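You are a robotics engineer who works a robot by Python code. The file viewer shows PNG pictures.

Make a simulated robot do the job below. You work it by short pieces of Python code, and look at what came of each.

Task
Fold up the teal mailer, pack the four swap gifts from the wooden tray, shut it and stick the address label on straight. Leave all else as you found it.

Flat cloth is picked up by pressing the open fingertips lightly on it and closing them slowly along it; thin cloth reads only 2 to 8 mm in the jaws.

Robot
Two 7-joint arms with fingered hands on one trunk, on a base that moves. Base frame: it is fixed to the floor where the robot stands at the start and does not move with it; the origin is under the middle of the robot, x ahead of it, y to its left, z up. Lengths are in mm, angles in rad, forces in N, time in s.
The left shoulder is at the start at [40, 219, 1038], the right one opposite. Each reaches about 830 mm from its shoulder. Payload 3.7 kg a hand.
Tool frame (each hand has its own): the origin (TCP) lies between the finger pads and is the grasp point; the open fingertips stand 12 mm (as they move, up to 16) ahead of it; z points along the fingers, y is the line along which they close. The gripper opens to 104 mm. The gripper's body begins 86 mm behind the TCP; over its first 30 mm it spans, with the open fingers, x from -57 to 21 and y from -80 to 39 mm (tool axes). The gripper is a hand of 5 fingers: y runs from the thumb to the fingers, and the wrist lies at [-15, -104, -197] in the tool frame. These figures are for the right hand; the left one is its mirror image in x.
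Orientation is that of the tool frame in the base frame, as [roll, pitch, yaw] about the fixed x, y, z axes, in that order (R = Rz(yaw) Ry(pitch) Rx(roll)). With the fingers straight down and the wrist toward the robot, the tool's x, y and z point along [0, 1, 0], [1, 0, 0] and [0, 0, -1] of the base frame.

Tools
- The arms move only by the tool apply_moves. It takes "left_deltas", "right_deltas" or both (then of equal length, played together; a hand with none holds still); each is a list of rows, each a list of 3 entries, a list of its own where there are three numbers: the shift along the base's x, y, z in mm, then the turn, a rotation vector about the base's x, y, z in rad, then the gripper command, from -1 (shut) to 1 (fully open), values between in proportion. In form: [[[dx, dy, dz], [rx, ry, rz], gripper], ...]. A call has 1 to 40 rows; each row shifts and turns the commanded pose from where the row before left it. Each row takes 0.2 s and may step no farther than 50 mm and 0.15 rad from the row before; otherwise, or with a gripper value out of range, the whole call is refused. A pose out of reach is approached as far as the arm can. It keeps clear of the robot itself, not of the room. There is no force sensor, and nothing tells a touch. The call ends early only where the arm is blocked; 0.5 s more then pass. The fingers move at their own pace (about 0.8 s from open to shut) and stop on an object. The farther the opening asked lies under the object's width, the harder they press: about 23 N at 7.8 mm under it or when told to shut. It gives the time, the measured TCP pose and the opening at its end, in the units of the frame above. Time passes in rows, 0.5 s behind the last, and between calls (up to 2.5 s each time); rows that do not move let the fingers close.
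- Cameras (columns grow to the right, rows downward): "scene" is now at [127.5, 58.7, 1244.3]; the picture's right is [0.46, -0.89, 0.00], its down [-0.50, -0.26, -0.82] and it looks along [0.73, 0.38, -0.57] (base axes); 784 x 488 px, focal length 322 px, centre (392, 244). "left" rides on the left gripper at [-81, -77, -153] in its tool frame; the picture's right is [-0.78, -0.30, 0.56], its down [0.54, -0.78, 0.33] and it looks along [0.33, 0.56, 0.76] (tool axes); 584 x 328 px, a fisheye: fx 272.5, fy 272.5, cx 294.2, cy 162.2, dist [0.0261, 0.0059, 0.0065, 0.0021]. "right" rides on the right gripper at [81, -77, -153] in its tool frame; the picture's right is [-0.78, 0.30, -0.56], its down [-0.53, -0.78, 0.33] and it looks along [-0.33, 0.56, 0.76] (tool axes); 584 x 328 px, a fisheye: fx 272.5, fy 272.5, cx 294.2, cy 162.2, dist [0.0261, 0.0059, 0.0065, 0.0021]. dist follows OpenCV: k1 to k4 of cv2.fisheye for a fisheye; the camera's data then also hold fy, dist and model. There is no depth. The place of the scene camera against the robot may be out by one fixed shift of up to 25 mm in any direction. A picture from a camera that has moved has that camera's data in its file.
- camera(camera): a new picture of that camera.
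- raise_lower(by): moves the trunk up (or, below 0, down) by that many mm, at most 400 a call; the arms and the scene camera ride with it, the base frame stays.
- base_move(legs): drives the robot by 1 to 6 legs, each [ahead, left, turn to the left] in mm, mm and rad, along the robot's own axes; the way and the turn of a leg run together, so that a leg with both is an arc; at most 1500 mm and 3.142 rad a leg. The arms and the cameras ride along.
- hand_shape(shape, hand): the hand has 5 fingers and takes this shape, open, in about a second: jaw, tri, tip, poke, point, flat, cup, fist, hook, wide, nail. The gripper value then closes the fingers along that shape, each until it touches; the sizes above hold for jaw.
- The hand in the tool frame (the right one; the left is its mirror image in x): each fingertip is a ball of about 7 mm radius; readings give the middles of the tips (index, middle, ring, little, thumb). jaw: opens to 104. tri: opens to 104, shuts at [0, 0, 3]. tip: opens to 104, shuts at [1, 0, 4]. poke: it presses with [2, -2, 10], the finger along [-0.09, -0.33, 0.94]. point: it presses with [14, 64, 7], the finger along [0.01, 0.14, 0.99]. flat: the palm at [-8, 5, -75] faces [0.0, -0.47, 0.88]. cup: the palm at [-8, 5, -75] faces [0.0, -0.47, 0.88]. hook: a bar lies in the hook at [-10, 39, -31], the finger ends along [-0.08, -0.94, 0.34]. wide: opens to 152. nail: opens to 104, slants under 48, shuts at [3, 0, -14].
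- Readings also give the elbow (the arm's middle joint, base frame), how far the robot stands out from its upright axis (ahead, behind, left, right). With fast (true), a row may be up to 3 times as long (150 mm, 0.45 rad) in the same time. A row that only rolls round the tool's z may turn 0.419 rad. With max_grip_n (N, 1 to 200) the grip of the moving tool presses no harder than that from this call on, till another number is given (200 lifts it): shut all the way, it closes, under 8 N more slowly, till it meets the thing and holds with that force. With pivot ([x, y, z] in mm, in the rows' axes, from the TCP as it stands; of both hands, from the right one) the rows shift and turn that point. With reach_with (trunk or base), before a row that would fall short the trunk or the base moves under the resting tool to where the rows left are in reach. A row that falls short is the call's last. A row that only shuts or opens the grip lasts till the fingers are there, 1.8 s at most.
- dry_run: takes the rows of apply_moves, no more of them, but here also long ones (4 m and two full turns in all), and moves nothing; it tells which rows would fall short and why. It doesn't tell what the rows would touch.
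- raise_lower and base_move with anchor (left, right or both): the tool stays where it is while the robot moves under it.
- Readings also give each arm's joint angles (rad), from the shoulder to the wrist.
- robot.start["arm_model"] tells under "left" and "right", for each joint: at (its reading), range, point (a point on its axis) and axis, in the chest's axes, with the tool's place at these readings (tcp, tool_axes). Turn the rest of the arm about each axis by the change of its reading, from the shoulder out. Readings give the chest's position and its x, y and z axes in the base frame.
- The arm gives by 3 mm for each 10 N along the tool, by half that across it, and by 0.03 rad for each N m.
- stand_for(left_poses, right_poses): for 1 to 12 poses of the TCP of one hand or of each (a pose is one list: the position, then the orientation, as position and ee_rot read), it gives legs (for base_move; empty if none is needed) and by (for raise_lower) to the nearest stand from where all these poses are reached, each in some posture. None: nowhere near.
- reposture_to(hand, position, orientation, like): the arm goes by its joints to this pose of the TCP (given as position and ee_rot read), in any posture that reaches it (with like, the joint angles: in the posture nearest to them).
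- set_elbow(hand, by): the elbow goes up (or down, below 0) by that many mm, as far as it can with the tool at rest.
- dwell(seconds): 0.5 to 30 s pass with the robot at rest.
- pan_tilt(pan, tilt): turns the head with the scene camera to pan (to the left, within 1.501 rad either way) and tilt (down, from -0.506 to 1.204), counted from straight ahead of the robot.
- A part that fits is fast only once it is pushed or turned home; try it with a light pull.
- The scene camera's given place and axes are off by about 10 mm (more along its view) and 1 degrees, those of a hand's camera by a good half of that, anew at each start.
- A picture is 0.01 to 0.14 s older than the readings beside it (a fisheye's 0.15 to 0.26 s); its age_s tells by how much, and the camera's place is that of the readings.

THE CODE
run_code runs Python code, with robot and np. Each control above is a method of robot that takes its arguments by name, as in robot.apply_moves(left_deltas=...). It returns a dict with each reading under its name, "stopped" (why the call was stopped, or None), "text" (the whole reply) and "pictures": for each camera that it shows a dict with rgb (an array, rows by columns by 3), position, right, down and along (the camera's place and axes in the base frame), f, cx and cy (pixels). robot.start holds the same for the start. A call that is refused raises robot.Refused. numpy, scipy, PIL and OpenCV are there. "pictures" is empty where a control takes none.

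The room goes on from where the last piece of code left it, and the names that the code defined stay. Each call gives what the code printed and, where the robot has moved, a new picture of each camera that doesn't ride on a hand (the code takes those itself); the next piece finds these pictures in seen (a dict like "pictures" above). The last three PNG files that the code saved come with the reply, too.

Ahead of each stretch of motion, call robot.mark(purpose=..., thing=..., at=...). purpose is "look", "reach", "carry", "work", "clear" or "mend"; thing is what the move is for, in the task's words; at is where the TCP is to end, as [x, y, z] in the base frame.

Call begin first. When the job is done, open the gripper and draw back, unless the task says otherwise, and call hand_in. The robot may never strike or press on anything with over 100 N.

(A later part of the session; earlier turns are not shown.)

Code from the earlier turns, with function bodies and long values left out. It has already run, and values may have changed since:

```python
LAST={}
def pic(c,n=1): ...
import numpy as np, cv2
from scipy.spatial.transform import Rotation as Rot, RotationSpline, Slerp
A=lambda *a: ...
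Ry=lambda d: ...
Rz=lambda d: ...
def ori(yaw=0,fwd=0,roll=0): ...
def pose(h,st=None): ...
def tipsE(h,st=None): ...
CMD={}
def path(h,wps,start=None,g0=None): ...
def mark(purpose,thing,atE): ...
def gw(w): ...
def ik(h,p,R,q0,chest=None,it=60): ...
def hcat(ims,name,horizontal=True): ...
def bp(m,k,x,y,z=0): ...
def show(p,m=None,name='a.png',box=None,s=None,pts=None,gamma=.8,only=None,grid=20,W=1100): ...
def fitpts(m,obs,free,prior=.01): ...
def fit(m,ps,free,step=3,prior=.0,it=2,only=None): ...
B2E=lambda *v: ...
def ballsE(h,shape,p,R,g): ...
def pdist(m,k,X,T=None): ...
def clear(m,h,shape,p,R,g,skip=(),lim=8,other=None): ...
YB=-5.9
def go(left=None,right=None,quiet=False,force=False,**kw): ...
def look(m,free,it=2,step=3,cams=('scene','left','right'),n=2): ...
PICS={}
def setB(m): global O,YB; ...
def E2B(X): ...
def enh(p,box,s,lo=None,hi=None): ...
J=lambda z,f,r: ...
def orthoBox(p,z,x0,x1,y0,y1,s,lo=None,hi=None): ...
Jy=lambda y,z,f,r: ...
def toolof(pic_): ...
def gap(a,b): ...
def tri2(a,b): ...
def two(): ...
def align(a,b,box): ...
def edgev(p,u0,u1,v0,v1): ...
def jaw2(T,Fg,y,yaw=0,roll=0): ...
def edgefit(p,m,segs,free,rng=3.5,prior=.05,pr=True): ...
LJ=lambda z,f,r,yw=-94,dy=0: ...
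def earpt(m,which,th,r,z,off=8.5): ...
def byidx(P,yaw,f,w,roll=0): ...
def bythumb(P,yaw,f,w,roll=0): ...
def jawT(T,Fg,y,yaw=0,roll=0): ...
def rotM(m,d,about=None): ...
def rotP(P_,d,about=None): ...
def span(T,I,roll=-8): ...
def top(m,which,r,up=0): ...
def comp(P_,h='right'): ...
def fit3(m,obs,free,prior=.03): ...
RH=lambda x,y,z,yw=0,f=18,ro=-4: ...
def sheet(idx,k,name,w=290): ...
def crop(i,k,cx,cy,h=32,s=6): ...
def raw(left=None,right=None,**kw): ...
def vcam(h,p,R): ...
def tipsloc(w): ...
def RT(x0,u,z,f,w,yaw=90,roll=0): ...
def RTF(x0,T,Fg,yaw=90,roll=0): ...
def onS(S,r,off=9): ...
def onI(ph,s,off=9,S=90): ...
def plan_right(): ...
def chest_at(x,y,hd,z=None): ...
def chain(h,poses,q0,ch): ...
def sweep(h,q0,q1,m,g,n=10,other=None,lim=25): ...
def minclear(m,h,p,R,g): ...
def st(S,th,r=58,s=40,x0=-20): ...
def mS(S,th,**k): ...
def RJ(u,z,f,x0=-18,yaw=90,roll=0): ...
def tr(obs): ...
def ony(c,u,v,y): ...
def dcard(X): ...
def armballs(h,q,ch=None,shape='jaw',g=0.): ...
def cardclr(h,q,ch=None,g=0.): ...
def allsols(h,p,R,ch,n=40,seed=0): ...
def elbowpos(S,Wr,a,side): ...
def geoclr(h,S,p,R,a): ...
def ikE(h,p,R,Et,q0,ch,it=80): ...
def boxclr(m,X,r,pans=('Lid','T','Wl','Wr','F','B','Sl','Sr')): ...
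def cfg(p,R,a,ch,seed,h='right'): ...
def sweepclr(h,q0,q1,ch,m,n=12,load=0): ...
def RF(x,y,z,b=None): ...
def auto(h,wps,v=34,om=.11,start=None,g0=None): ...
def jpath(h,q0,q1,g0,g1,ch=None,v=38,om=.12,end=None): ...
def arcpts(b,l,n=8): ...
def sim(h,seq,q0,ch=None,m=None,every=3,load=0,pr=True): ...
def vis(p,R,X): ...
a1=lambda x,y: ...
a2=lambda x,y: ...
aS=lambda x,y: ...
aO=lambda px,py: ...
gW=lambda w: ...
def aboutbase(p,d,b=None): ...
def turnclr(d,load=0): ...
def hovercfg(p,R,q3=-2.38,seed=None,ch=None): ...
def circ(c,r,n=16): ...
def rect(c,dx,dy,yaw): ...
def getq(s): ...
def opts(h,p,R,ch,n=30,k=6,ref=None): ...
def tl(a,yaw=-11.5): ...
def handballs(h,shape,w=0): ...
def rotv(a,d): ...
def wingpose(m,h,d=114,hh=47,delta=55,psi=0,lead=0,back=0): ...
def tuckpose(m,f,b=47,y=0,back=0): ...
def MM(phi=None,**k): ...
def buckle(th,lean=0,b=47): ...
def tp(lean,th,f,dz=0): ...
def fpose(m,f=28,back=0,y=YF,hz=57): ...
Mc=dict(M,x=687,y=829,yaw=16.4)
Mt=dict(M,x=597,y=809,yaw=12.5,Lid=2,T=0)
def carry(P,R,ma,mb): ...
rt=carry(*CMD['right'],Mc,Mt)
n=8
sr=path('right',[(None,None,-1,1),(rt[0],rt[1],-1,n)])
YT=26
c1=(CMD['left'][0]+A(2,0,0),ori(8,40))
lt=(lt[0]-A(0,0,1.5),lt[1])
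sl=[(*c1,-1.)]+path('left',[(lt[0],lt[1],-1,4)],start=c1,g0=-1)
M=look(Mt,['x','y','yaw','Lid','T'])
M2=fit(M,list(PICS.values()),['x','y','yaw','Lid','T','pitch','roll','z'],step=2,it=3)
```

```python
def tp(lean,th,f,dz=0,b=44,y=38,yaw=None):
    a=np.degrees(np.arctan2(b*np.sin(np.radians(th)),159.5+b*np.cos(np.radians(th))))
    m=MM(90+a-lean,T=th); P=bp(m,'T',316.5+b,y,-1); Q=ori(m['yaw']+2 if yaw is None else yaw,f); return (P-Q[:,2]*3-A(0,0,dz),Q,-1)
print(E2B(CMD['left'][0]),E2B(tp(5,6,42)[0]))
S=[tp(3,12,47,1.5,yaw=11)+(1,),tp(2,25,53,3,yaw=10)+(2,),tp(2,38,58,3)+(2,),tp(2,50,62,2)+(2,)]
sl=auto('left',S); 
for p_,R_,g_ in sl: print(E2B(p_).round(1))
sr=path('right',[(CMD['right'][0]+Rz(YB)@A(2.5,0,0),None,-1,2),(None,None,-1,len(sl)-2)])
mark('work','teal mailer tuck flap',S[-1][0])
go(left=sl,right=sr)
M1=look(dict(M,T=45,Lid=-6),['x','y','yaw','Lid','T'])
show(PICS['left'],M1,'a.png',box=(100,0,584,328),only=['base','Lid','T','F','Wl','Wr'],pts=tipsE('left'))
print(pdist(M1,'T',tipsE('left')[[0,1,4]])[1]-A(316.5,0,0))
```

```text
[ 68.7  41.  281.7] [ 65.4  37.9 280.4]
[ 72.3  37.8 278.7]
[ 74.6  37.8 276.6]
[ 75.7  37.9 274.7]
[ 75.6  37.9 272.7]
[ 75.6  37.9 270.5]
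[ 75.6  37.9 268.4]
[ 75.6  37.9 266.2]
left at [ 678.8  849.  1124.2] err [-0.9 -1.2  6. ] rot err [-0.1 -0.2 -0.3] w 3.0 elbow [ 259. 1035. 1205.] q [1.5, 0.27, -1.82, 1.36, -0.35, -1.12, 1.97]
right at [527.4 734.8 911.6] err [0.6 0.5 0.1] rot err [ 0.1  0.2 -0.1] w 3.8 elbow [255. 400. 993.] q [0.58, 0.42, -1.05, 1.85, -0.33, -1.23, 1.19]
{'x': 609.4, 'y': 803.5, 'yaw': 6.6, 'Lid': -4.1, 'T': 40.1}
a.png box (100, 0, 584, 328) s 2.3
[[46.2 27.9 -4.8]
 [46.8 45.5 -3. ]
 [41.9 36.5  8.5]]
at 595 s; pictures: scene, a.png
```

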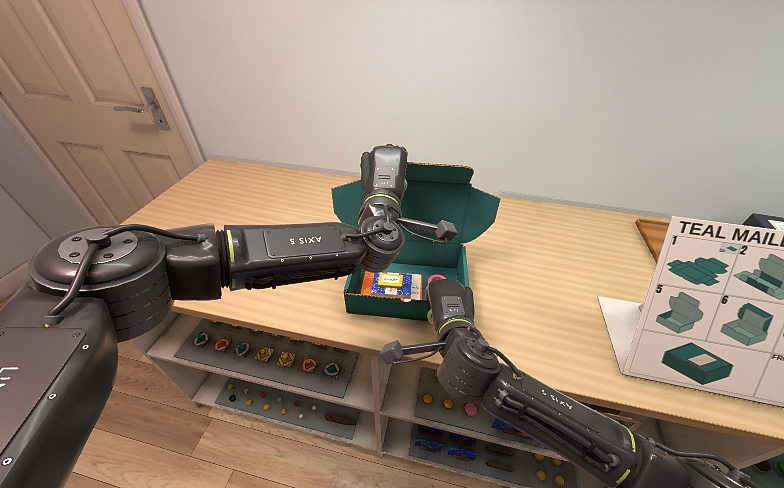

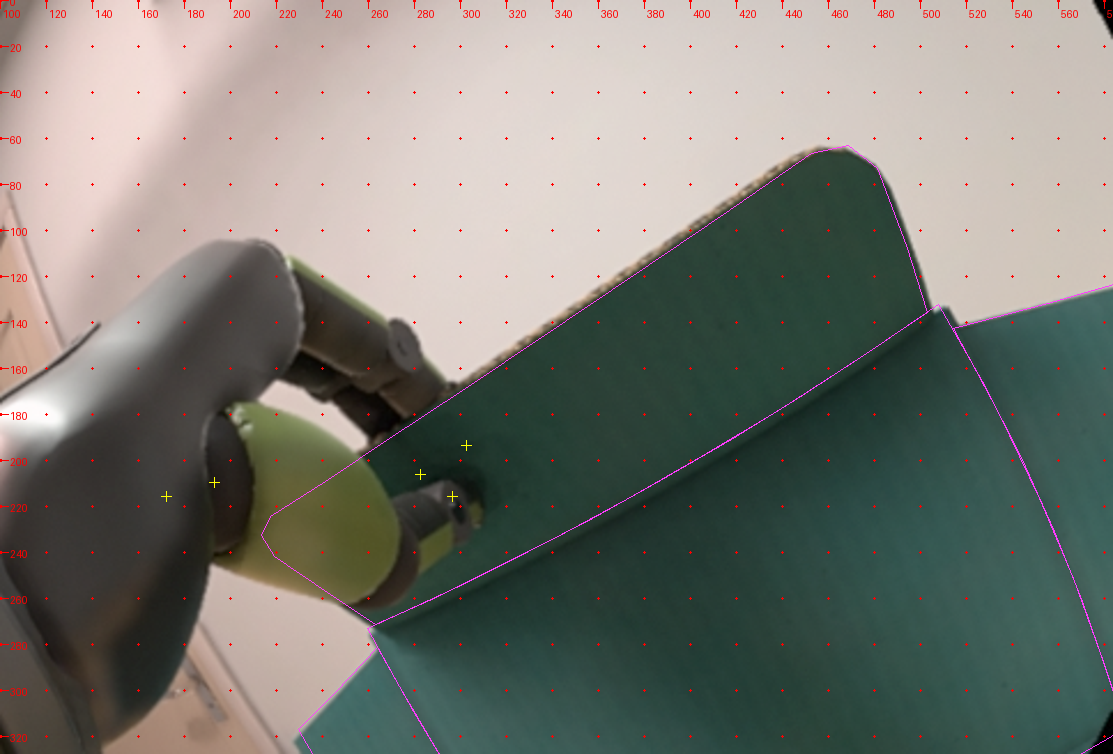

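```python
M=dict(M1); setB(M)
S=[tp(3,62,68,1)+(1,),tp(4,76,74,1)+(2,),tp(6,90,80,1)+(2,)]
sl=auto('left',S)
for p_,R_,g_ in sl: print(E2B(p_).round(1))
sim('left',sl,LAST['left_joint angles'],every=9)
print(clear(buckle(90,6,44),'left','tri',*sl[-1],skip=['T'],other=('right','tri',*CMD['right'],-1)))
X,r,part=ballsE('left','tri',*sl[-1]); Y,r2=armballs('right',A(LAST['right_joint angles']))[:2]; print((np.linalg.norm(X[:,None]-Y,axis=-1)-r[:,None]-r2).min())
```

```text
[ 72.3  37.9 260.4]
[ 70.8  37.9 255.7]
[ 69.4  37.9 251.2]
[ 67.1  37.9 246. ]
[ 64.1  37.9 240.5]
4 [ 669.  849. 1093.] elb [ 263. 1011. 1151.] q [1.33, 0.2, -1.91, 1.18, -0.79, -1.31, 2.26] m 0.60 j2 card 358@98 box 999 
worst card 358 box 999
['HANDS camera-palm 12']
10.499442282630724
at 595 s; pictures: none, as the robot has not moved
```

```python
pr0,Rr0=CMD['right']
Rr=(B2E(-45,-210,240),wingpose(MM(78),'right',delta=63,psi=15)[1])
SL=Slerp([0,1],Rot.from_matrix([Rr0,Rr[1]]))
pq=pr0+Rz(YB)@A(2,0,0)
sr=[(pq,Rr0,gw(12)),(pq,Rr0,gw(28))]
sr+=auto('right',[(pq+Rr0@A(0,4,-40),Rr0,gw(34),2),(B2E(-120,-150,115),SL(.2).as_matrix(),gw(36)),(B2E(-110,-208,175),SL(.65).as_matrix(),gw(38)),(Rr[0],Rr[1],gw(38))],start=(pq,Rr0),g0=gw(28),v=36)
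sl2=[(*CMD['left'],-1.)]*(len(sr)-len(sl)-1)+sl+[sl[-1]]
for a_,b_ in zip(sr,sl2): print(E2B(a_[0]).round(0),E2B(b_[0]).round(0),clear(M,'right','tri',*a_,lim=10,other=('left','tri',*b_)))
q=sim('right',sr,LAST['right_joint angles'],every=5)
```

```text
[-88. -59.  60.] [ 75.  38. 266.] ['F-index 1']
[-88. -59.  60.] [ 75.  38. 266.] ['F-index 8']
[-98. -59.  81.] [ 75.  38. 266.] ['F-index 8']
[-104.  -61.   96.] [ 75.  38. 266.] []
[-109.  -80.  103.] [ 75.  38. 266.] []
[-116. -117.  108.] [ 75.  38. 266.] []
[-120. -150.  115.] [ 75.  38. 266.] []
[-121. -175.  130.] [ 72.  38. 260.] []
[-117. -198.  152.] [ 71.  38. 256.] []
[-110. -208.  175.] [ 69.  38. 251.] []
[ -96. -209.  196.] [ 67.  38. 246.] []
[ -73. -211.  218.] [ 64.  38. 241.] []
[ -45. -210.  240.] [ 64.  38. 241.] []
4 [510. 711. 955.] elb [260. 378. 999.] q [0.59, 0.5, -1.0, 2.04, -0.25, -1.33, 1.14] m 0.47 j4 card 217@8 box 999 
9 [ 524.  584. 1027.] elb [ 220.  238. 1085.] q [0.51, 1.02, -0.68, 2.25, 0.22, -1.0, 1.32] m 0.26 j4 card 166@64 box 999 
12 [ 589.  590. 1092.] elb [ 259.  257. 1102.] q [0.75, 0.97, -0.65, 2.03, 0.55, -0.93, 1.21] m 0.48 j4 card 151@69 box 999 
worst card 151 box 999
at 595 s; pictures: none, as the robot has not moved
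```

```python
mark('work','teal mailer tuck flap',sl2[-1][0])
go(left=sl2,right=sr)
M1=look(dict(M,T=88,Lid=-8),['x','y','yaw','Lid','T'])
show(PICS['left'],M1,'a.png',box=(100,0,584,328),only=['base','Lid','T','F','Wl','Wr'],pts=tipsE('left'))
show(PICS['right'],M1,'b.png',box=(0,0,450,328),only=['base','Lid','T','F','Wl','Wr','Pr'],pts=np.vstack([tipsE('left'),tipsE('right')]))
print(pdist(M1,'T',tipsE('left')[[0,1,4]])[1]-A(316.5,0,0))
```

```text
left at [ 668.9  849.6 1094.5] err [0.2 1.1 2. ] rot err [ 0.2 -0.3  0.2] w 3.0 elbow [ 260. 1013. 1152.] q [1.35, 0.2, -1.91, 1.18, -0.78, -1.31, 2.25]
right at [ 589.2  590.  1093.8] err [0.4 0.3 1.8] rot err [0. 0. 0.] w 39.0 elbow [ 256.  258. 1106.] q [0.77, 0.98, -0.67, 2.03, 0.56, -0.93, 1.22]
{'x': 676.3, 'y': 817.2, 'yaw': 5.3, 'Lid': 20.8, 'T': 49.7}
a.png box (100, 0, 584, 328) s 2.3
b.png box (0, 0, 450, 328) s 2.4
[[37.8 23.7 -6.6]
 [39.2 42.6 -5.2]
 [37.4 32.2  7.4]]
at 599 s; pictures: scene, a.png, b.png
```

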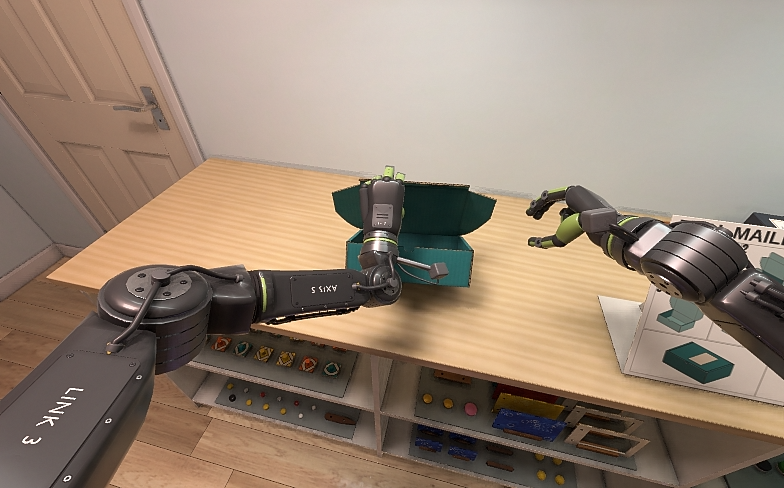

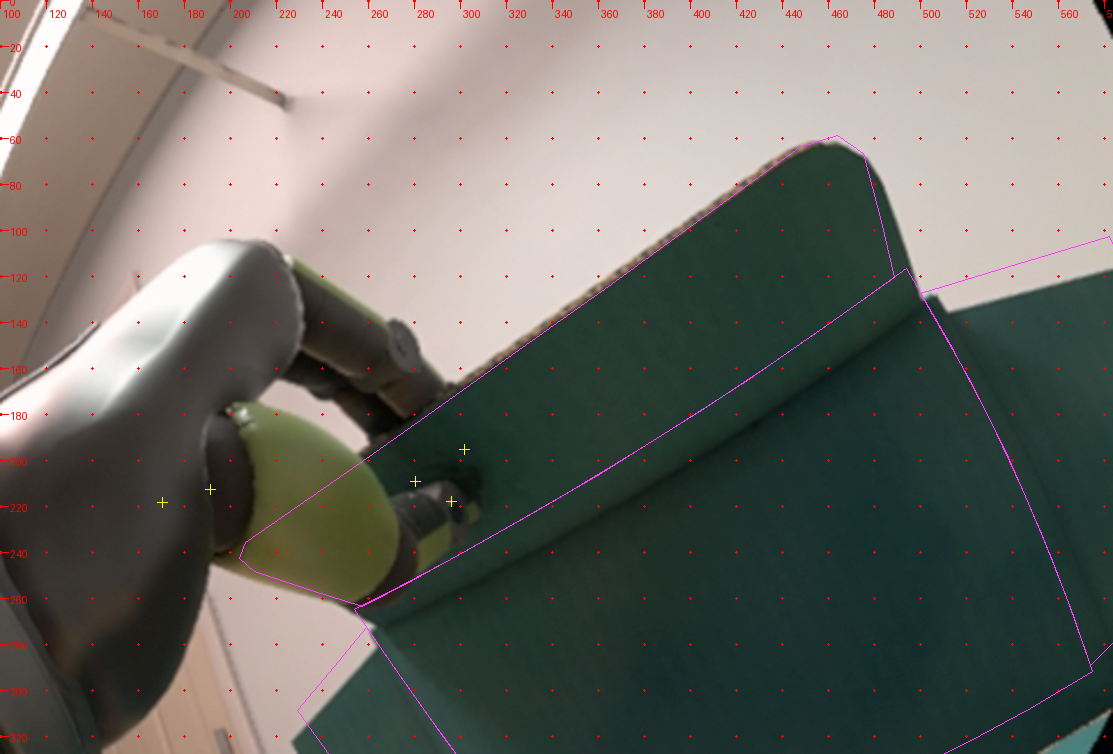

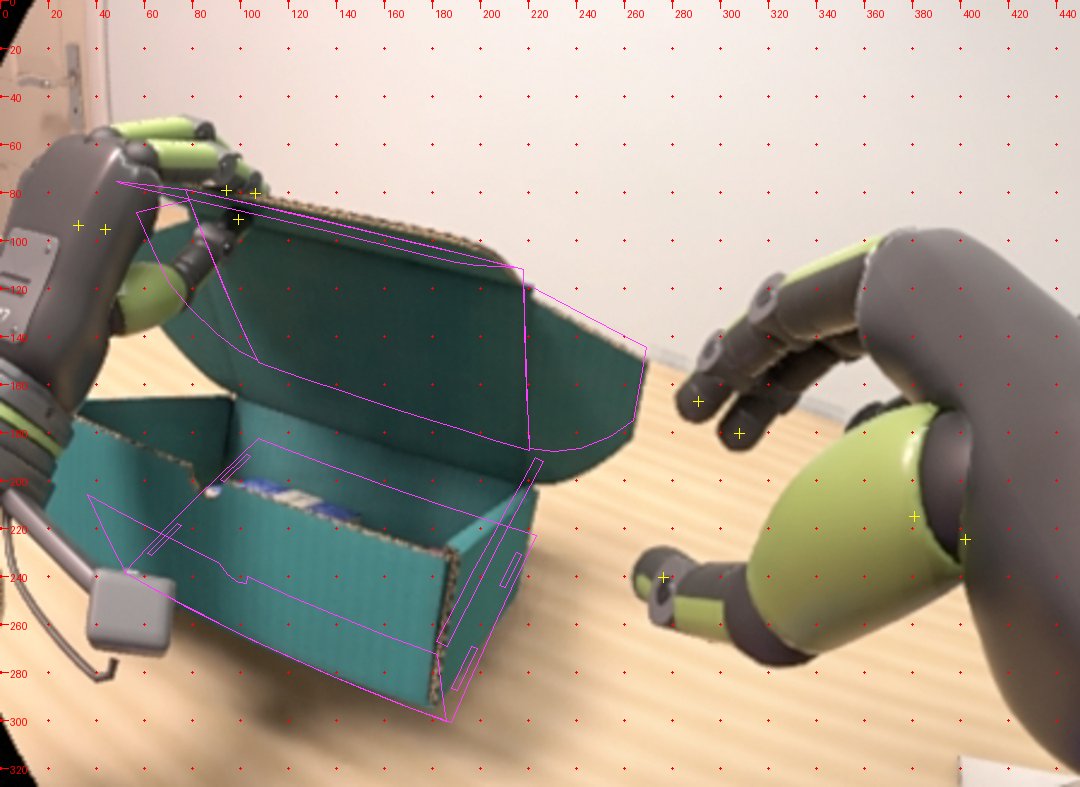

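```python
def tipped(m,a,**k):
    o=A(m['x'],m['y'],852)+Rz(m['yaw'])@(A(82.5,0,-2)+Ry(a)@A(-82.5,0,2))
    return dict(m,x=o[0],y=o[1],z=o[2],pitch=a,**k)
best=None
for a in (20,30,40):
    m_=fit(tipped(M,a,T=45,Lid=a+18),list(PICS.values()),['x','y','z','yaw','pitch','Lid','T'],step=4,it=2)
M2=m_
show(PICS['left'],M2,'a.png',box=(100,0,584,328),only=['base','Lid','T','F','Wl','Wr'],pts=tipsE('left'))
show(PICS['right'],M2,'b.png',box=(0,0,450,328),only=['base','Lid','T','F','Wl','Wr','Pr'],pts=np.vstack([tipsE('left'),tipsE('right')]))
show(PICS['scene'],M2,'c.png',only=['base','Lid','T','F','Wl','Wr'])
```

```text
{'x': 641.0, 'y': 809.9, 'z': 875.6, 'yaw': 6.7, 'pitch': 22.4, 'Lid': 38.1, 'T': 41.2}
{'x': 625.6, 'y': 807.5, 'z': 891.5, 'yaw': 7.0, 'pitch': 31.4, 'Lid': 43.4, 'T': 46.6}
{'x': 622.5, 'y': 806.8, 'z': 893.7, 'yaw': 7.0, 'pitch': 32.9, 'Lid': 43.8, 'T': 47.0}
a.png box (100, 0, 584, 328) s 2.3
b.png box (0, 0, 450, 328) s 2.4
c.png box (311, 159, 516, 305) s 5.4
at 599 s; pictures: a.png, b.png, c.png
```

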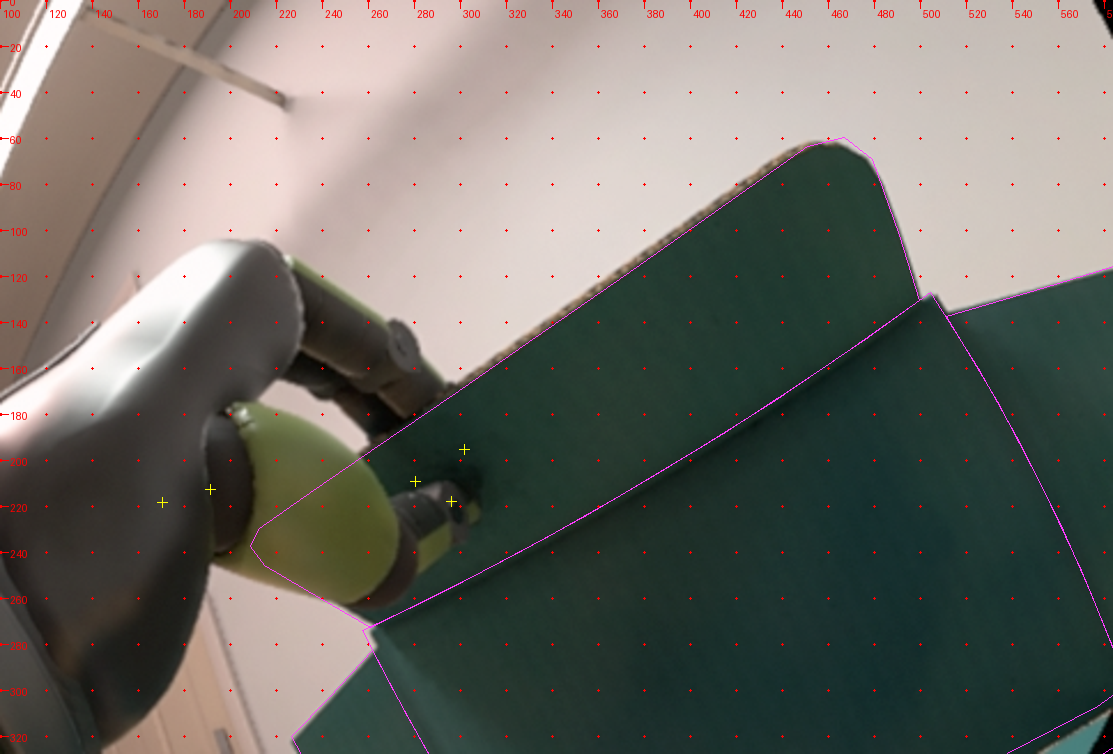

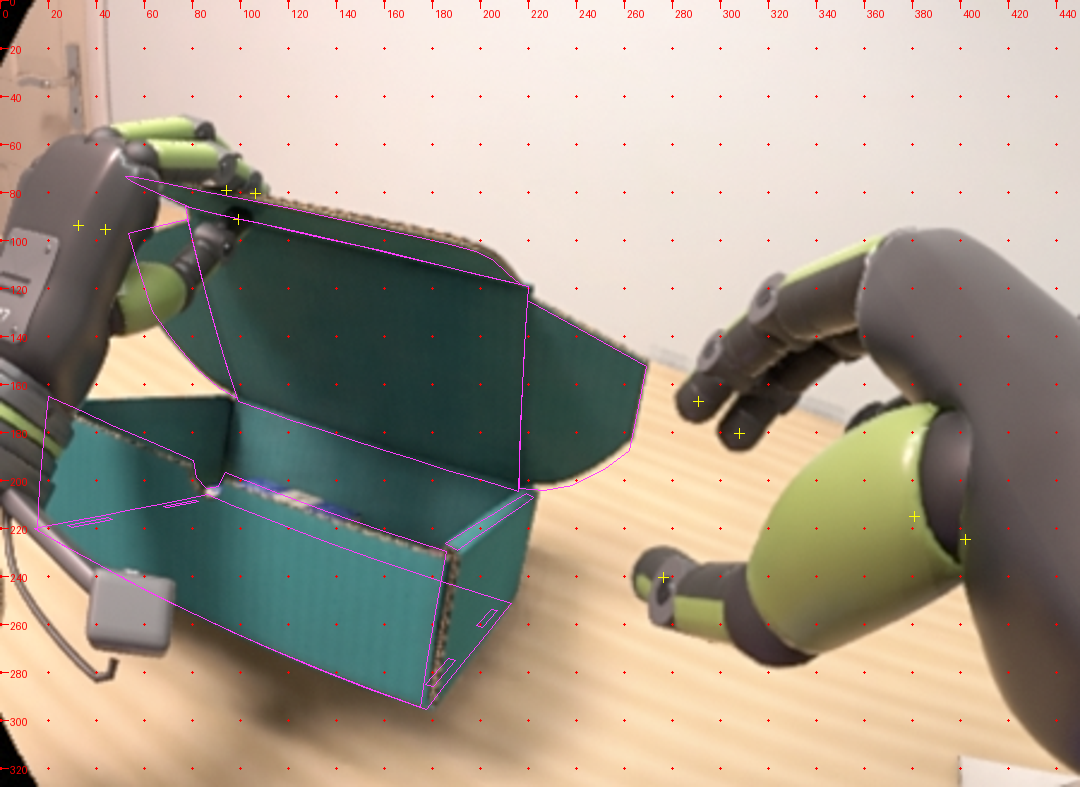

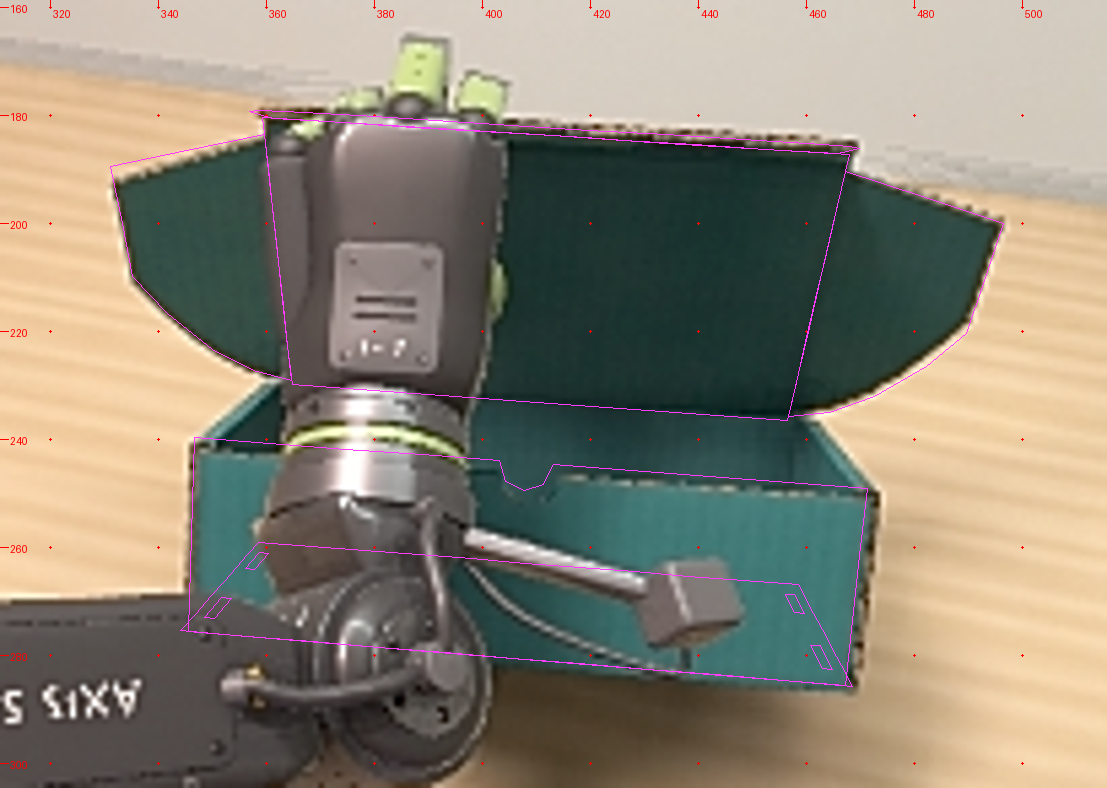

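```python
S=[(B2E(68,38,250),ori(YB+2,70),-1,2),(B2E(73,38,260),ori(YB+2,59),-1,3),(B2E(77,38,268),ori(YB+2,50),-1,3),(B2E(79,38,274),ori(YB+2,44),-1,4)]
sl=auto('left',S)
mark('mend','teal mailer',S[-1][0])
go(left=sl)
M1=look(dict(M,T=35,Lid=-3),['x','y','yaw','Lid','T'])
M2=fit(M1,list(PICS.values()),['x','y','z','yaw','pitch','Lid','T'],step=3,it=2)
show(PICS['right'],M2,'b.png',box=(0,0,450,328),only=['base','Lid','T','F','Wl','Wr','Pr'],pts=np.vstack([tipsE('left'),tipsE('right')]))
show(PICS['scene'],M2,'c.png',only=['base','Lid','T','F','Wl','Wr'])
print(pdist(M2,'T',tipsE('left')[[0,1,4]])[1]-A(316.5,0,0))
```

```text
left at [ 683.   850.2 1125.3] err [-0.5 -0.1 -0.7] rot err [-0.1 -0.2  0.1] w 2.5 elbow [ 261. 1038. 1243.] q [1.63, 0.27, -1.77, 1.35, 0.17, -0.98, 1.67]
{'x': 625.5, 'y': 807.1, 'yaw': 8.4, 'Lid': 1.7, 'T': 31.9}
{'x': 622.8, 'y': 805.1, 'z': 853.6, 'yaw': 8.9, 'pitch': 2.8, 'Lid': 5.0, 'T': 27.9}
b.png box (0, 0, 450, 328) s 2.4
c.png box (308, 135, 518, 333) s 4.4
[[43.7 26.3 -4.6]
 [44.7 46.1 -4.9]
 [42.3 34.5  7.5]]
at 602 s; pictures: scene, b.png, c.png
```

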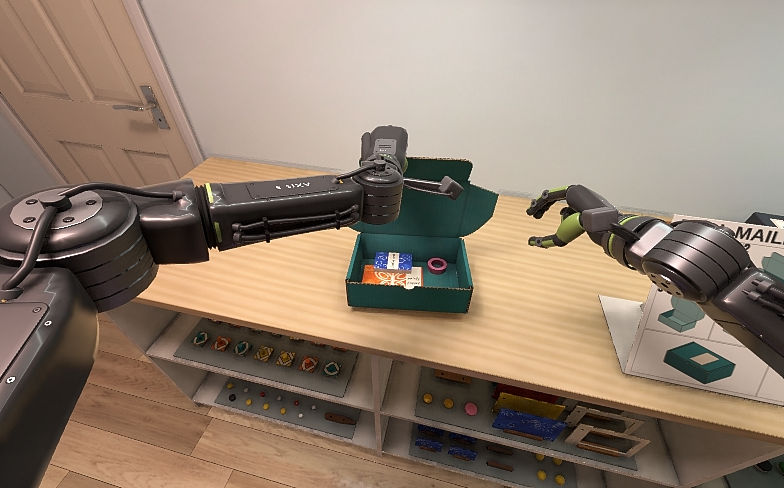

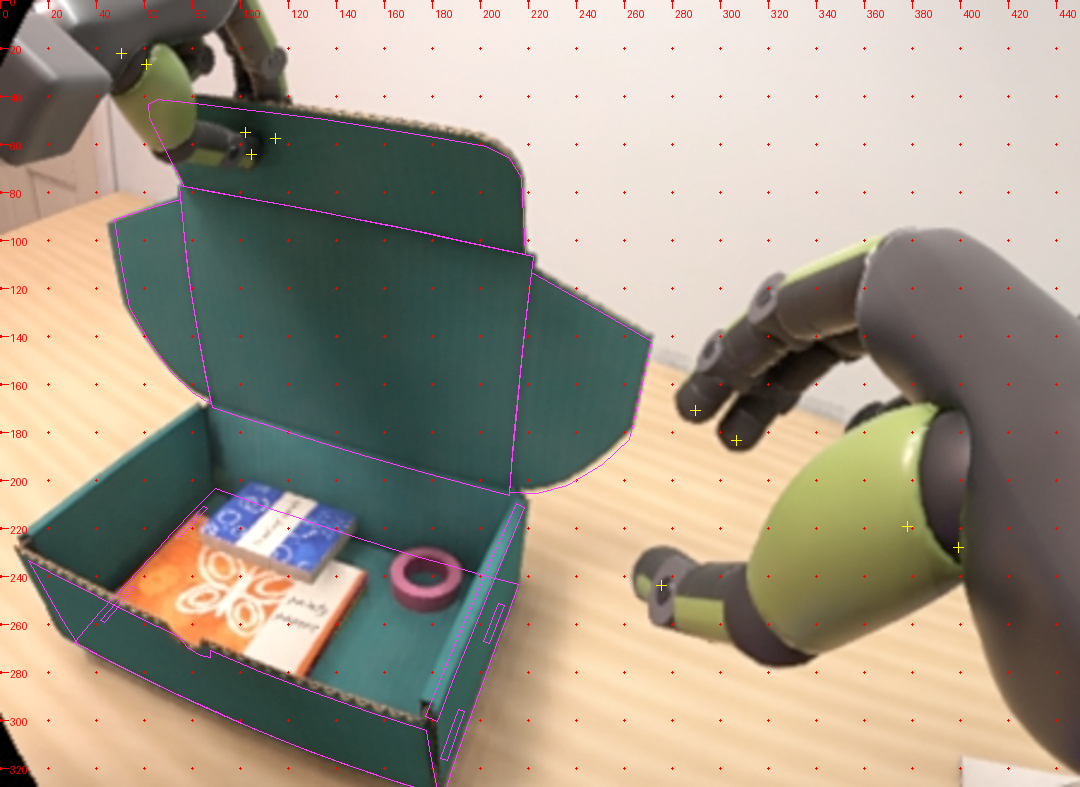

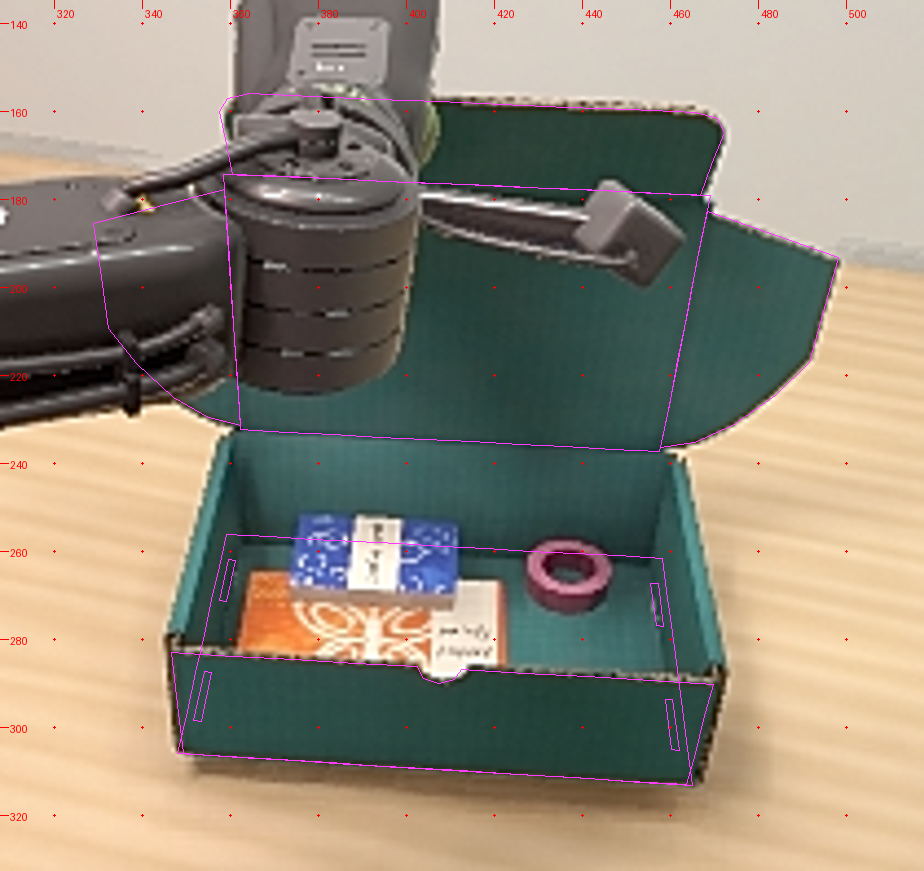

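```python
pr_=pic('right',8); ps=pic('scene',6); pl=pic('left',4)
hcat([enh(pr_,(70,190,180,265),6,lo=0,hi=140),enh(ps,(360,240,450,290),6,lo=0,hi=160)],'a.png',horizontal=False)
show(pl,None,'b.png',gamma=.6)
```

```text
b.png box (0, 0, 584, 328) s 1.9
at 602 s; pictures: a.png, b.png
```

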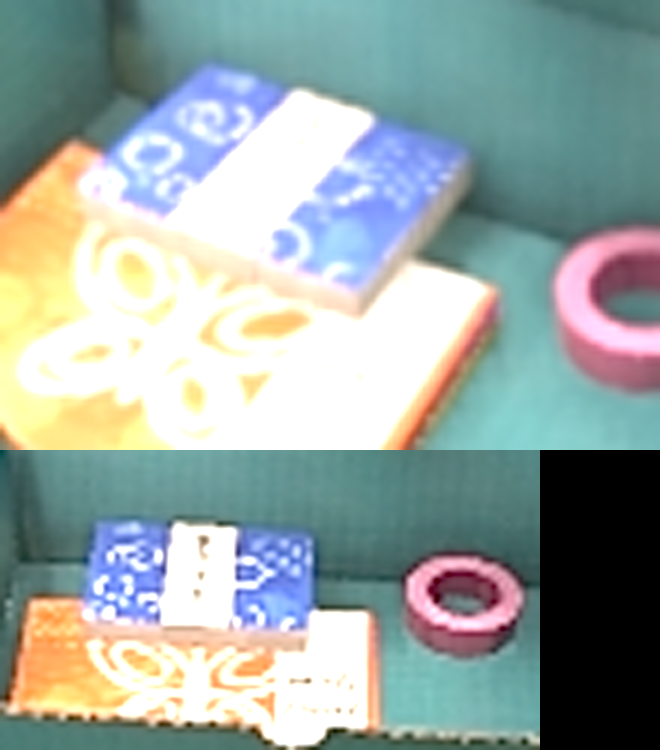

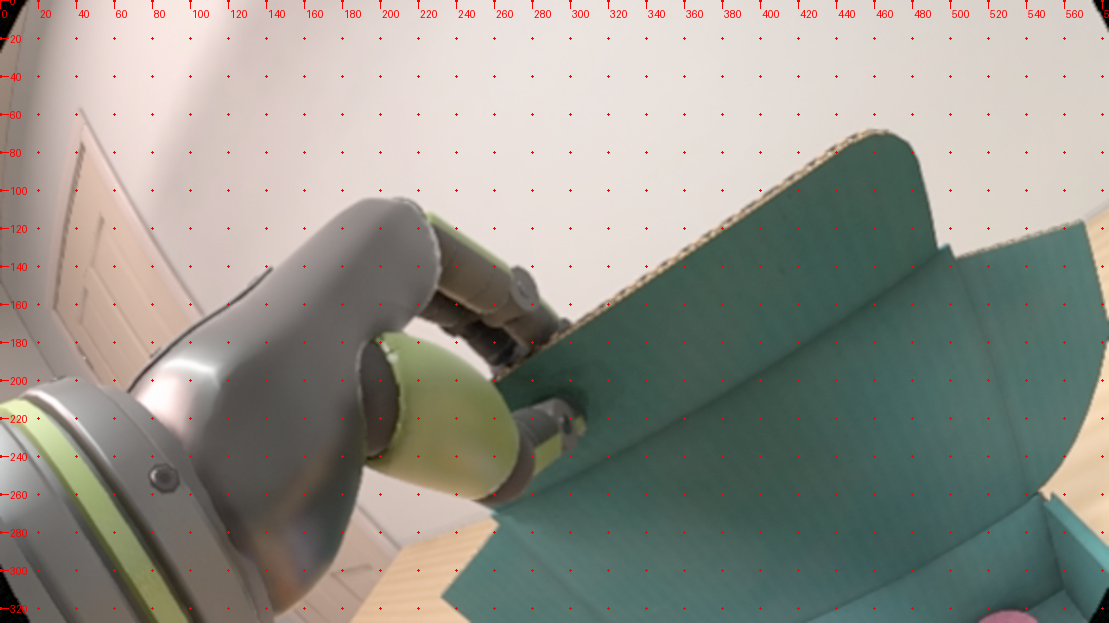

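```python
M=tipped(dict(M2,x=620,y=805),0,T=30,Lid=-3,F=86); M['z']=852.; setB(M); print({k:round(M[k],1) for k in('x','y','yaw')},E2B(CMD['left'][0]))
def fpose(m,f=25,back=0,y=-72,hz=57,roll=28):
    P=bp(m,'F',-81.5-hz,y,-1); Q=ori(m['yaw'],f,roll); return P-Q[:,2]*(3+back),Q
for y_,ro in((-72,28),(-80,22),(-66,34)):
    f0=fpose(M,y=y_,roll=ro)
    print(y_,ro,clear(M,'right','tri',*f0,-1,skip=['F'],lim=15))
    for th,f in((60,62),(90,74),(122,80)):
        l_=tp(0,th,f,y=36); X,r,part=ballsE('left','tri',*l_); q,e=ik('right',*f0,LAST['right_joint angles']); Y,r2=armballs('right',q)[:2]
        print('   ',th,round((np.linalg.norm(X[:,None]-Y,axis=-1)-r[:,None]-r2).min()),clear(buckle(th,0,44),'left','tri',*l_,skip=['T'],lim=25,other=('right','tri',*f0,-1)),np.round(q,2).tolist())
```

```text
{'x': np.float64(620.0), 'y': np.float64(805.0), 'yaw': 8.9} [ 69.8  35.  274. ]
-72 28 ['eFr-little -1', 'Sr-little -2', 'Pr-little -0', 'Ir-ring 1']
    60 90 [] [0.51, 0.61, -0.86, 1.82, 0.03, -0.7, 1.29]
    90 56 [] [0.51, 0.61, -0.86, 1.82, 0.03, -0.7, 1.29]
    122 30 ['HANDS camera-index 29'] [0.51, 0.61, -0.86, 1.82, 0.03, -0.7, 1.29]
-80 22 ['eFr-ring 4', 'Sr-ring 4', 'Pr-ring 3', 'Ir-ring 3']
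    60 83 [] [0.54, 0.61, -0.9, 1.85, -0.01, -0.83, 1.28]
    90 53 [] [0.54, 0.61, -0.9, 1.85, -0.01, -0.83, 1.28]
    122 29 ['HANDS camera-index 28'] [0.54, 0.61, -0.9, 1.85, -0.01, -0.83, 1.28]
-66 34 ['eFr-little -8', 'Sr-little -7', 'Pr-little -7', 'Ir-little -2']
    60 99 [] [0.49, 0.62, -0.84, 1.79, 0.09, -0.57, 1.29]
    90 60 [] [0.49, 0.62, -0.84, 1.79, 0.09, -0.57, 1.29]
    122 32 [] [0.49, 0.62, -0.84, 1.79, 0.09, -0.57, 1.29]
at 602 s; pictures: none, as the robot has not moved
```

```python
FK=dict(y=-68,roll=18,f=26)
f0=fpose(M,**FK); f1=fpose(M,back=48,**FK)
l_=tp(0,122,80,y=36); print(clear(M,'right','tri',*f0,-1,skip=['F'],lim=15),clear(buckle(122,0,44),'left','tri',*l_,skip=['T'],lim=25,other=('right','tri',*f0,-1)))
SL=Slerp([0,1],Rot.from_matrix([CMD['right'][1],f1[1]]))
sr=auto('right',[(B2E(-85,-160,165),SL(.5).as_matrix(),gw(38)),(f1[0],f1[1],gw(36))],v=34)
sl=path('left',[(B2E(82,35,274.5),ori(YB+1,40),-1,len(sr))])
for a_,b_ in zip(sr,sl): print(E2B(a_[0]).round(0),clear(M,'right','tri',*a_,lim=14,other=('left','tri',*b_)))
sim('right',sr,LAST['right_joint angles'],every=9)
mark('mend','teal mailer front wall',f0[0])
go(left=sl,right=sr)
M=look(M,['x','y','yaw','Lid','T','F'])
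M2=fit(M,list(PICS.values()),['x','y','z','yaw','pitch','Lid','T','F'],step=2,it=2)
show(PICS['right'],M,'b.png',box=(0,0,450,328),only=['base','Lid','T','F','Wl','Wr','Pr'],pts=np.vstack([tipsE('left'),tipsE('right')]))
```

```text
['eFr-little 7', 'Sr-little 8', 'Pr-little 7', 'Ir-little 8'] ['HANDS camera-index 15']
[ -71. -193.  212.] []
[ -78. -177.  187.] []
[ -85. -160.  165.] []
[ -91. -142.  146.] []
[ -97. -124.  128.] []
[-103. -104.  113.] []
[-108.  -84.  100.] []
6 [527. 706. 952.] elb [ 259.  338. 1012.] q [0.58, 0.63, -0.91, 2.02, -0.01, -1.04, 1.26] m 0.49 j4 card 218@11 box 999 
worst card 162 box 999
left at [ 696.   852.1 1127.2] err [ 0.4 -0.2  0.7] rot err [ 0.2  0.  -0.2] w 2.8 elbow [ 267. 1023. 1251.] q [1.65, 0.23, -1.76, 1.24, 0.3, -0.94, 1.58]
right at [528.5 706.9 951.8] err [ 2.   1.3 -0.6] rot err [ 0.1 -0.1 -0. ] w 38.0 elbow [ 250.  341. 1013.] q [0.57, 0.62, -0.89, 2.0, -0.01, -1.03, 1.24]
{'x': 627.0, 'y': 806.9, 'yaw': 8.0, 'Lid': -3.0, 'T': 34.5, 'F': 85.3}
{'x': 626.3, 'y': 805.6, 'z': 854.4, 'yaw': 8.7, 'pitch': 4.0, 'Lid': 4.9, 'T': 24.9, 'F': 74.9}
b.png box (0, 0, 450, 328) s 2.4
at 604 s; pictures: scene, b.png
```

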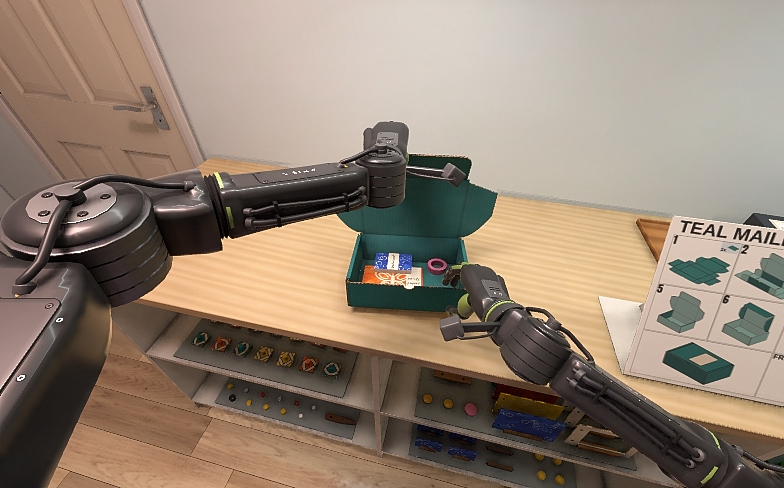

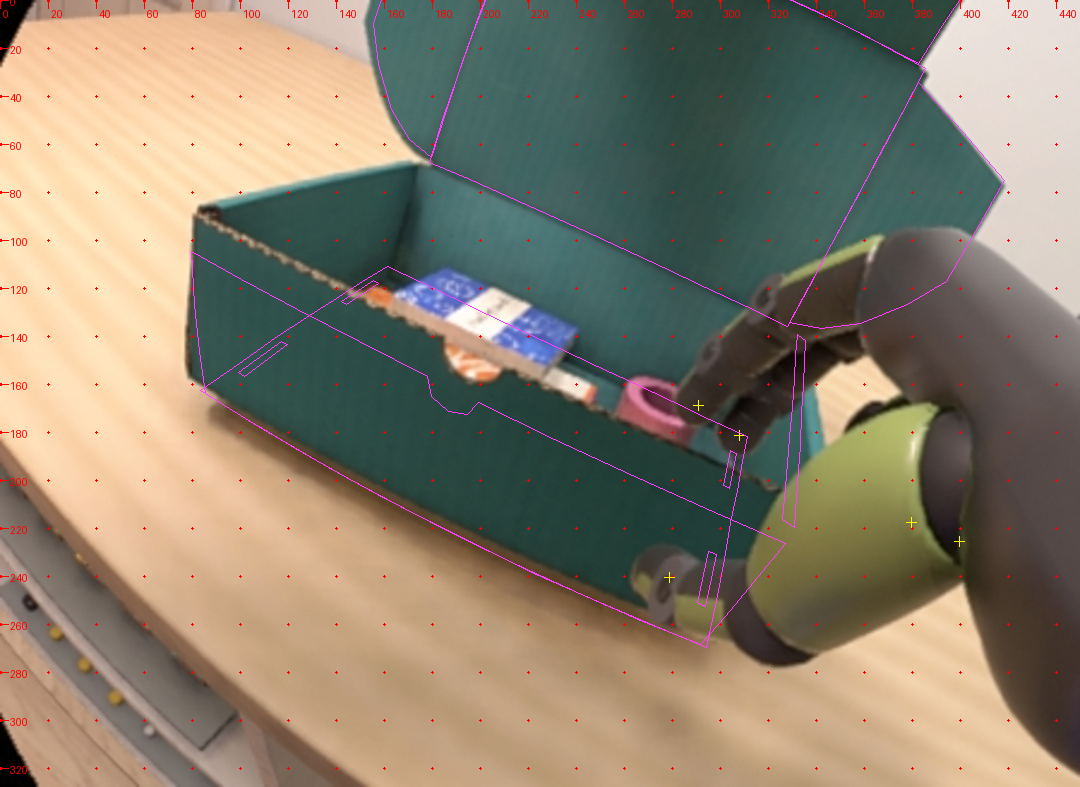

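```python
pr_=PICS['right']; ps=PICS['scene']
show(ps,None,'c.png',box=(335,225,485,325))
m_=tipped(dict(M,F=87,Lid=5,T=25),5)
obs=[(pr_,'F',-156.5,123.5,81,89.5),(pr_,'F',-146,0,195,157),(pr_,'F',-81.5,123.5,78,157),(pr_,'F',-156.5,10,185,141),(pr_,'F',-156.5,-10,210,152.5),(pr_,'B',157,114.5,179,67)]
m_=fitpts(m_,obs,['x','y','z','yaw','pitch','F'],prior=.15)
m3=fit(m_,list(PICS.values()),['x','y','z','yaw','pitch','Lid','T'],step=1.5,it=2)
show(PICS['right'],m_,'b.png',box=(0,0,450,328),only=['base','Lid','T','F','Wl','Wr','Pr'],pts=tipsE('right'))
print(E2B(bp(m_,'F',-156.5,-68)),E2B(bp(m3,'F',-156.5,-68)),E2B(bp(m_,'base',81.5,0)),E2B(bp(m_,'base',-81.5,0)),E2B(tipsE('right')[[0,1,4]]))
```

```text
c.png box (335, 225, 485, 325) s 7.3
{'x': 616.3, 'y': 801.6, 'z': 863.1, 'yaw': 8.8, 'pitch': 5.4, 'F': 87.1} res [-0.2 -0.7 -0.6  0.5  1.3  0.7  1.2  0.  -0.9 -0.5 -0.6  0. ]
{'x': 617.7, 'y': 802.3, 'z': 859.3, 'yaw': 9.1, 'pitch': 8.0, 'Lid': 6.9, 'T': 25.0}
b.png box (0, 0, 450, 328) s 2.4
[-82.2 -70.7  93.7] [-76.5 -70.6  93.3] [77.  -2.9  3.4] [-85.3  -2.6  18.8] [[ -82.5  -72.8  110.5]
 [ -79.7  -88.9  105.3]
 [-127.4  -82.7   85.5]]
at 604 s; pictures: c.png, b.png
```

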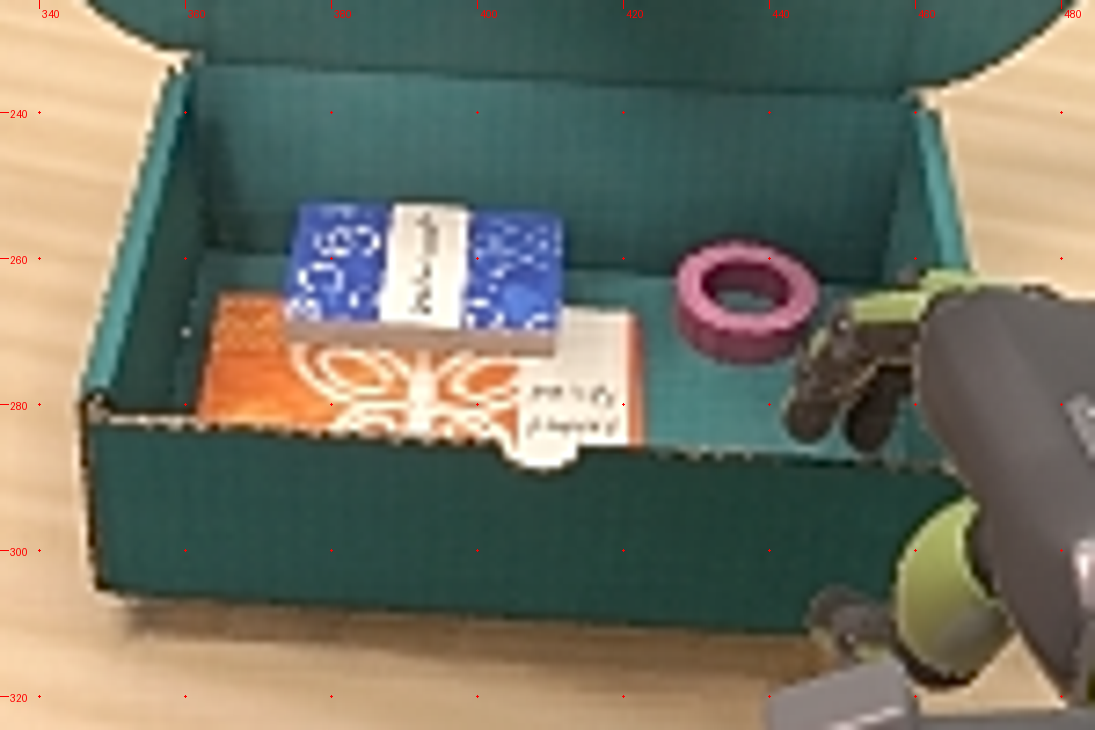

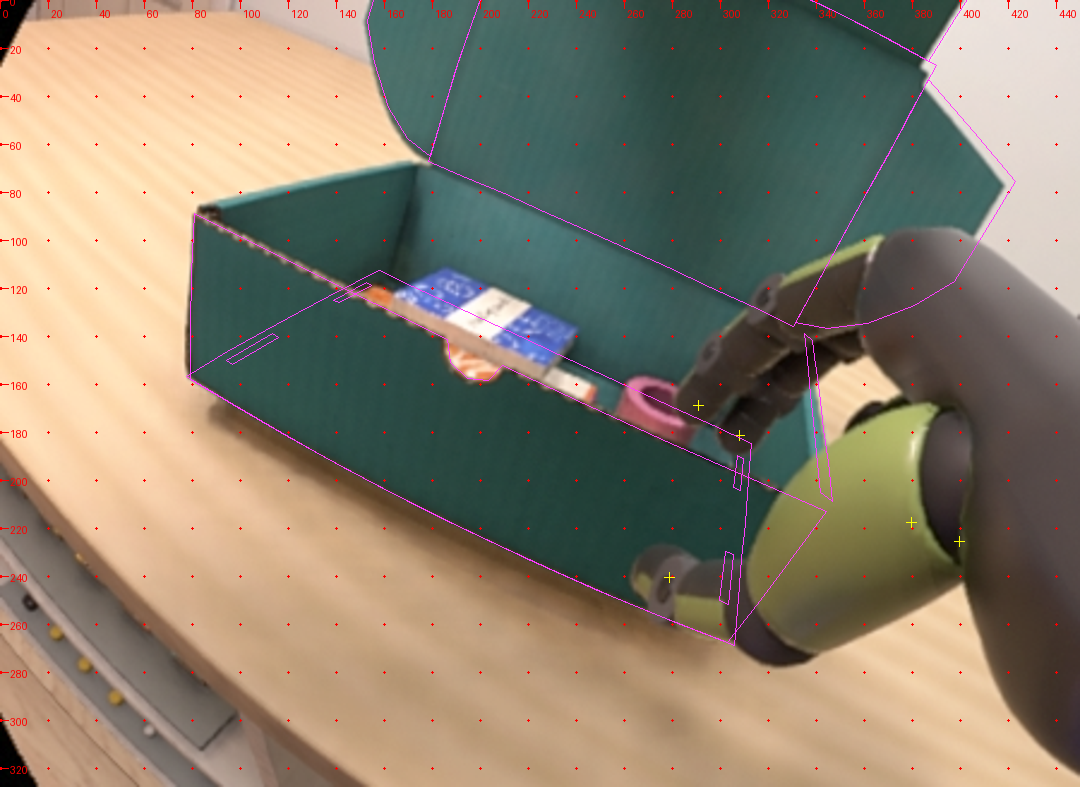

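```python
Rf=ori(9,26,18)
pA=B2E(-81.5,-73,78)
sr=[(B2E(-96,-82,102),Rf,gw(38)),(B2E(-87,-79,99),Rf,gw(38)),(B2E(-83,-76,88),Rf,gw(34)),(pA,Rf,gw(28)),(pA,Rf,gw(12)),(pA,Rf,-1.)]
sr+=[(B2E(-83.5,-73,72.5),Rf,-1.),(B2E(-86,-73,66),Rf,-1.),(B2E(-88.5,-73,60),Rf,-1.),(B2E(-89,-73,58.5),Rf,-1.)]
pl0,Rl0=CMD['left']
sl=[(pl0,Rl0,-1.)]*6+[(pl0+Rz(YB)@A(-3*k,0,0),Rl0,-1.) for k in (1,2,3,4)]
mark('mend','teal mailer front wall',sr[-1][0])
go(left=sl,right=sr)
M=look(dict(M,x=616,y=802,yaw=9,F=87,Lid=0,T=27),['x','y','yaw','Lid','T'])
show(PICS['right'],M,'b.png',box=(0,0,450,328),only=['base','Lid','T','F','Wl','Wr','Pr'],pts=np.vstack([tipsE('left'),tipsE('right')]))
print(pdist(M,'T',tipsE('left')[[0,1,4]])[1]-A(316.5,0,0),pdist(M,'F',tipsE('right')[[0,1,4]])[1]+A(81.5,0,0))
```

```text
left at [ 683.7  850.8 1127.9] err [-0.1  0.4  1.4] rot err [ 0.3 -0.3 -0.3] w 2.9 elbow [ 263. 1030. 1252.] q [1.65, 0.26, -1.75, 1.31, 0.28, -0.98, 1.59]
right at [543.3 719.5 909.9] err [-0.   0.4 -0.6] rot err [ 0.1 -0.  -0.1] w 2.5 elbow [ 247.  359. 1001.] q [0.54, 0.56, -0.92, 1.85, -0.09, -0.91, 1.28]
{'x': 621.2, 'y': 805.1, 'yaw': 9.4, 'Lid': 0.9, 'T': 29.7}
b.png box (0, 0, 450, 328) s 2.4
[[42.3 27.8 -7.4]
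 [42.7 44.5 -7.5]
 [42.7 35.8  4.8]] [[-59.5 -60.8   1. ]
 [-56.3 -78.8   1.9]
 [-56.5 -71.1 -10.7]]
at 608 s; pictures: scene, b.png
```

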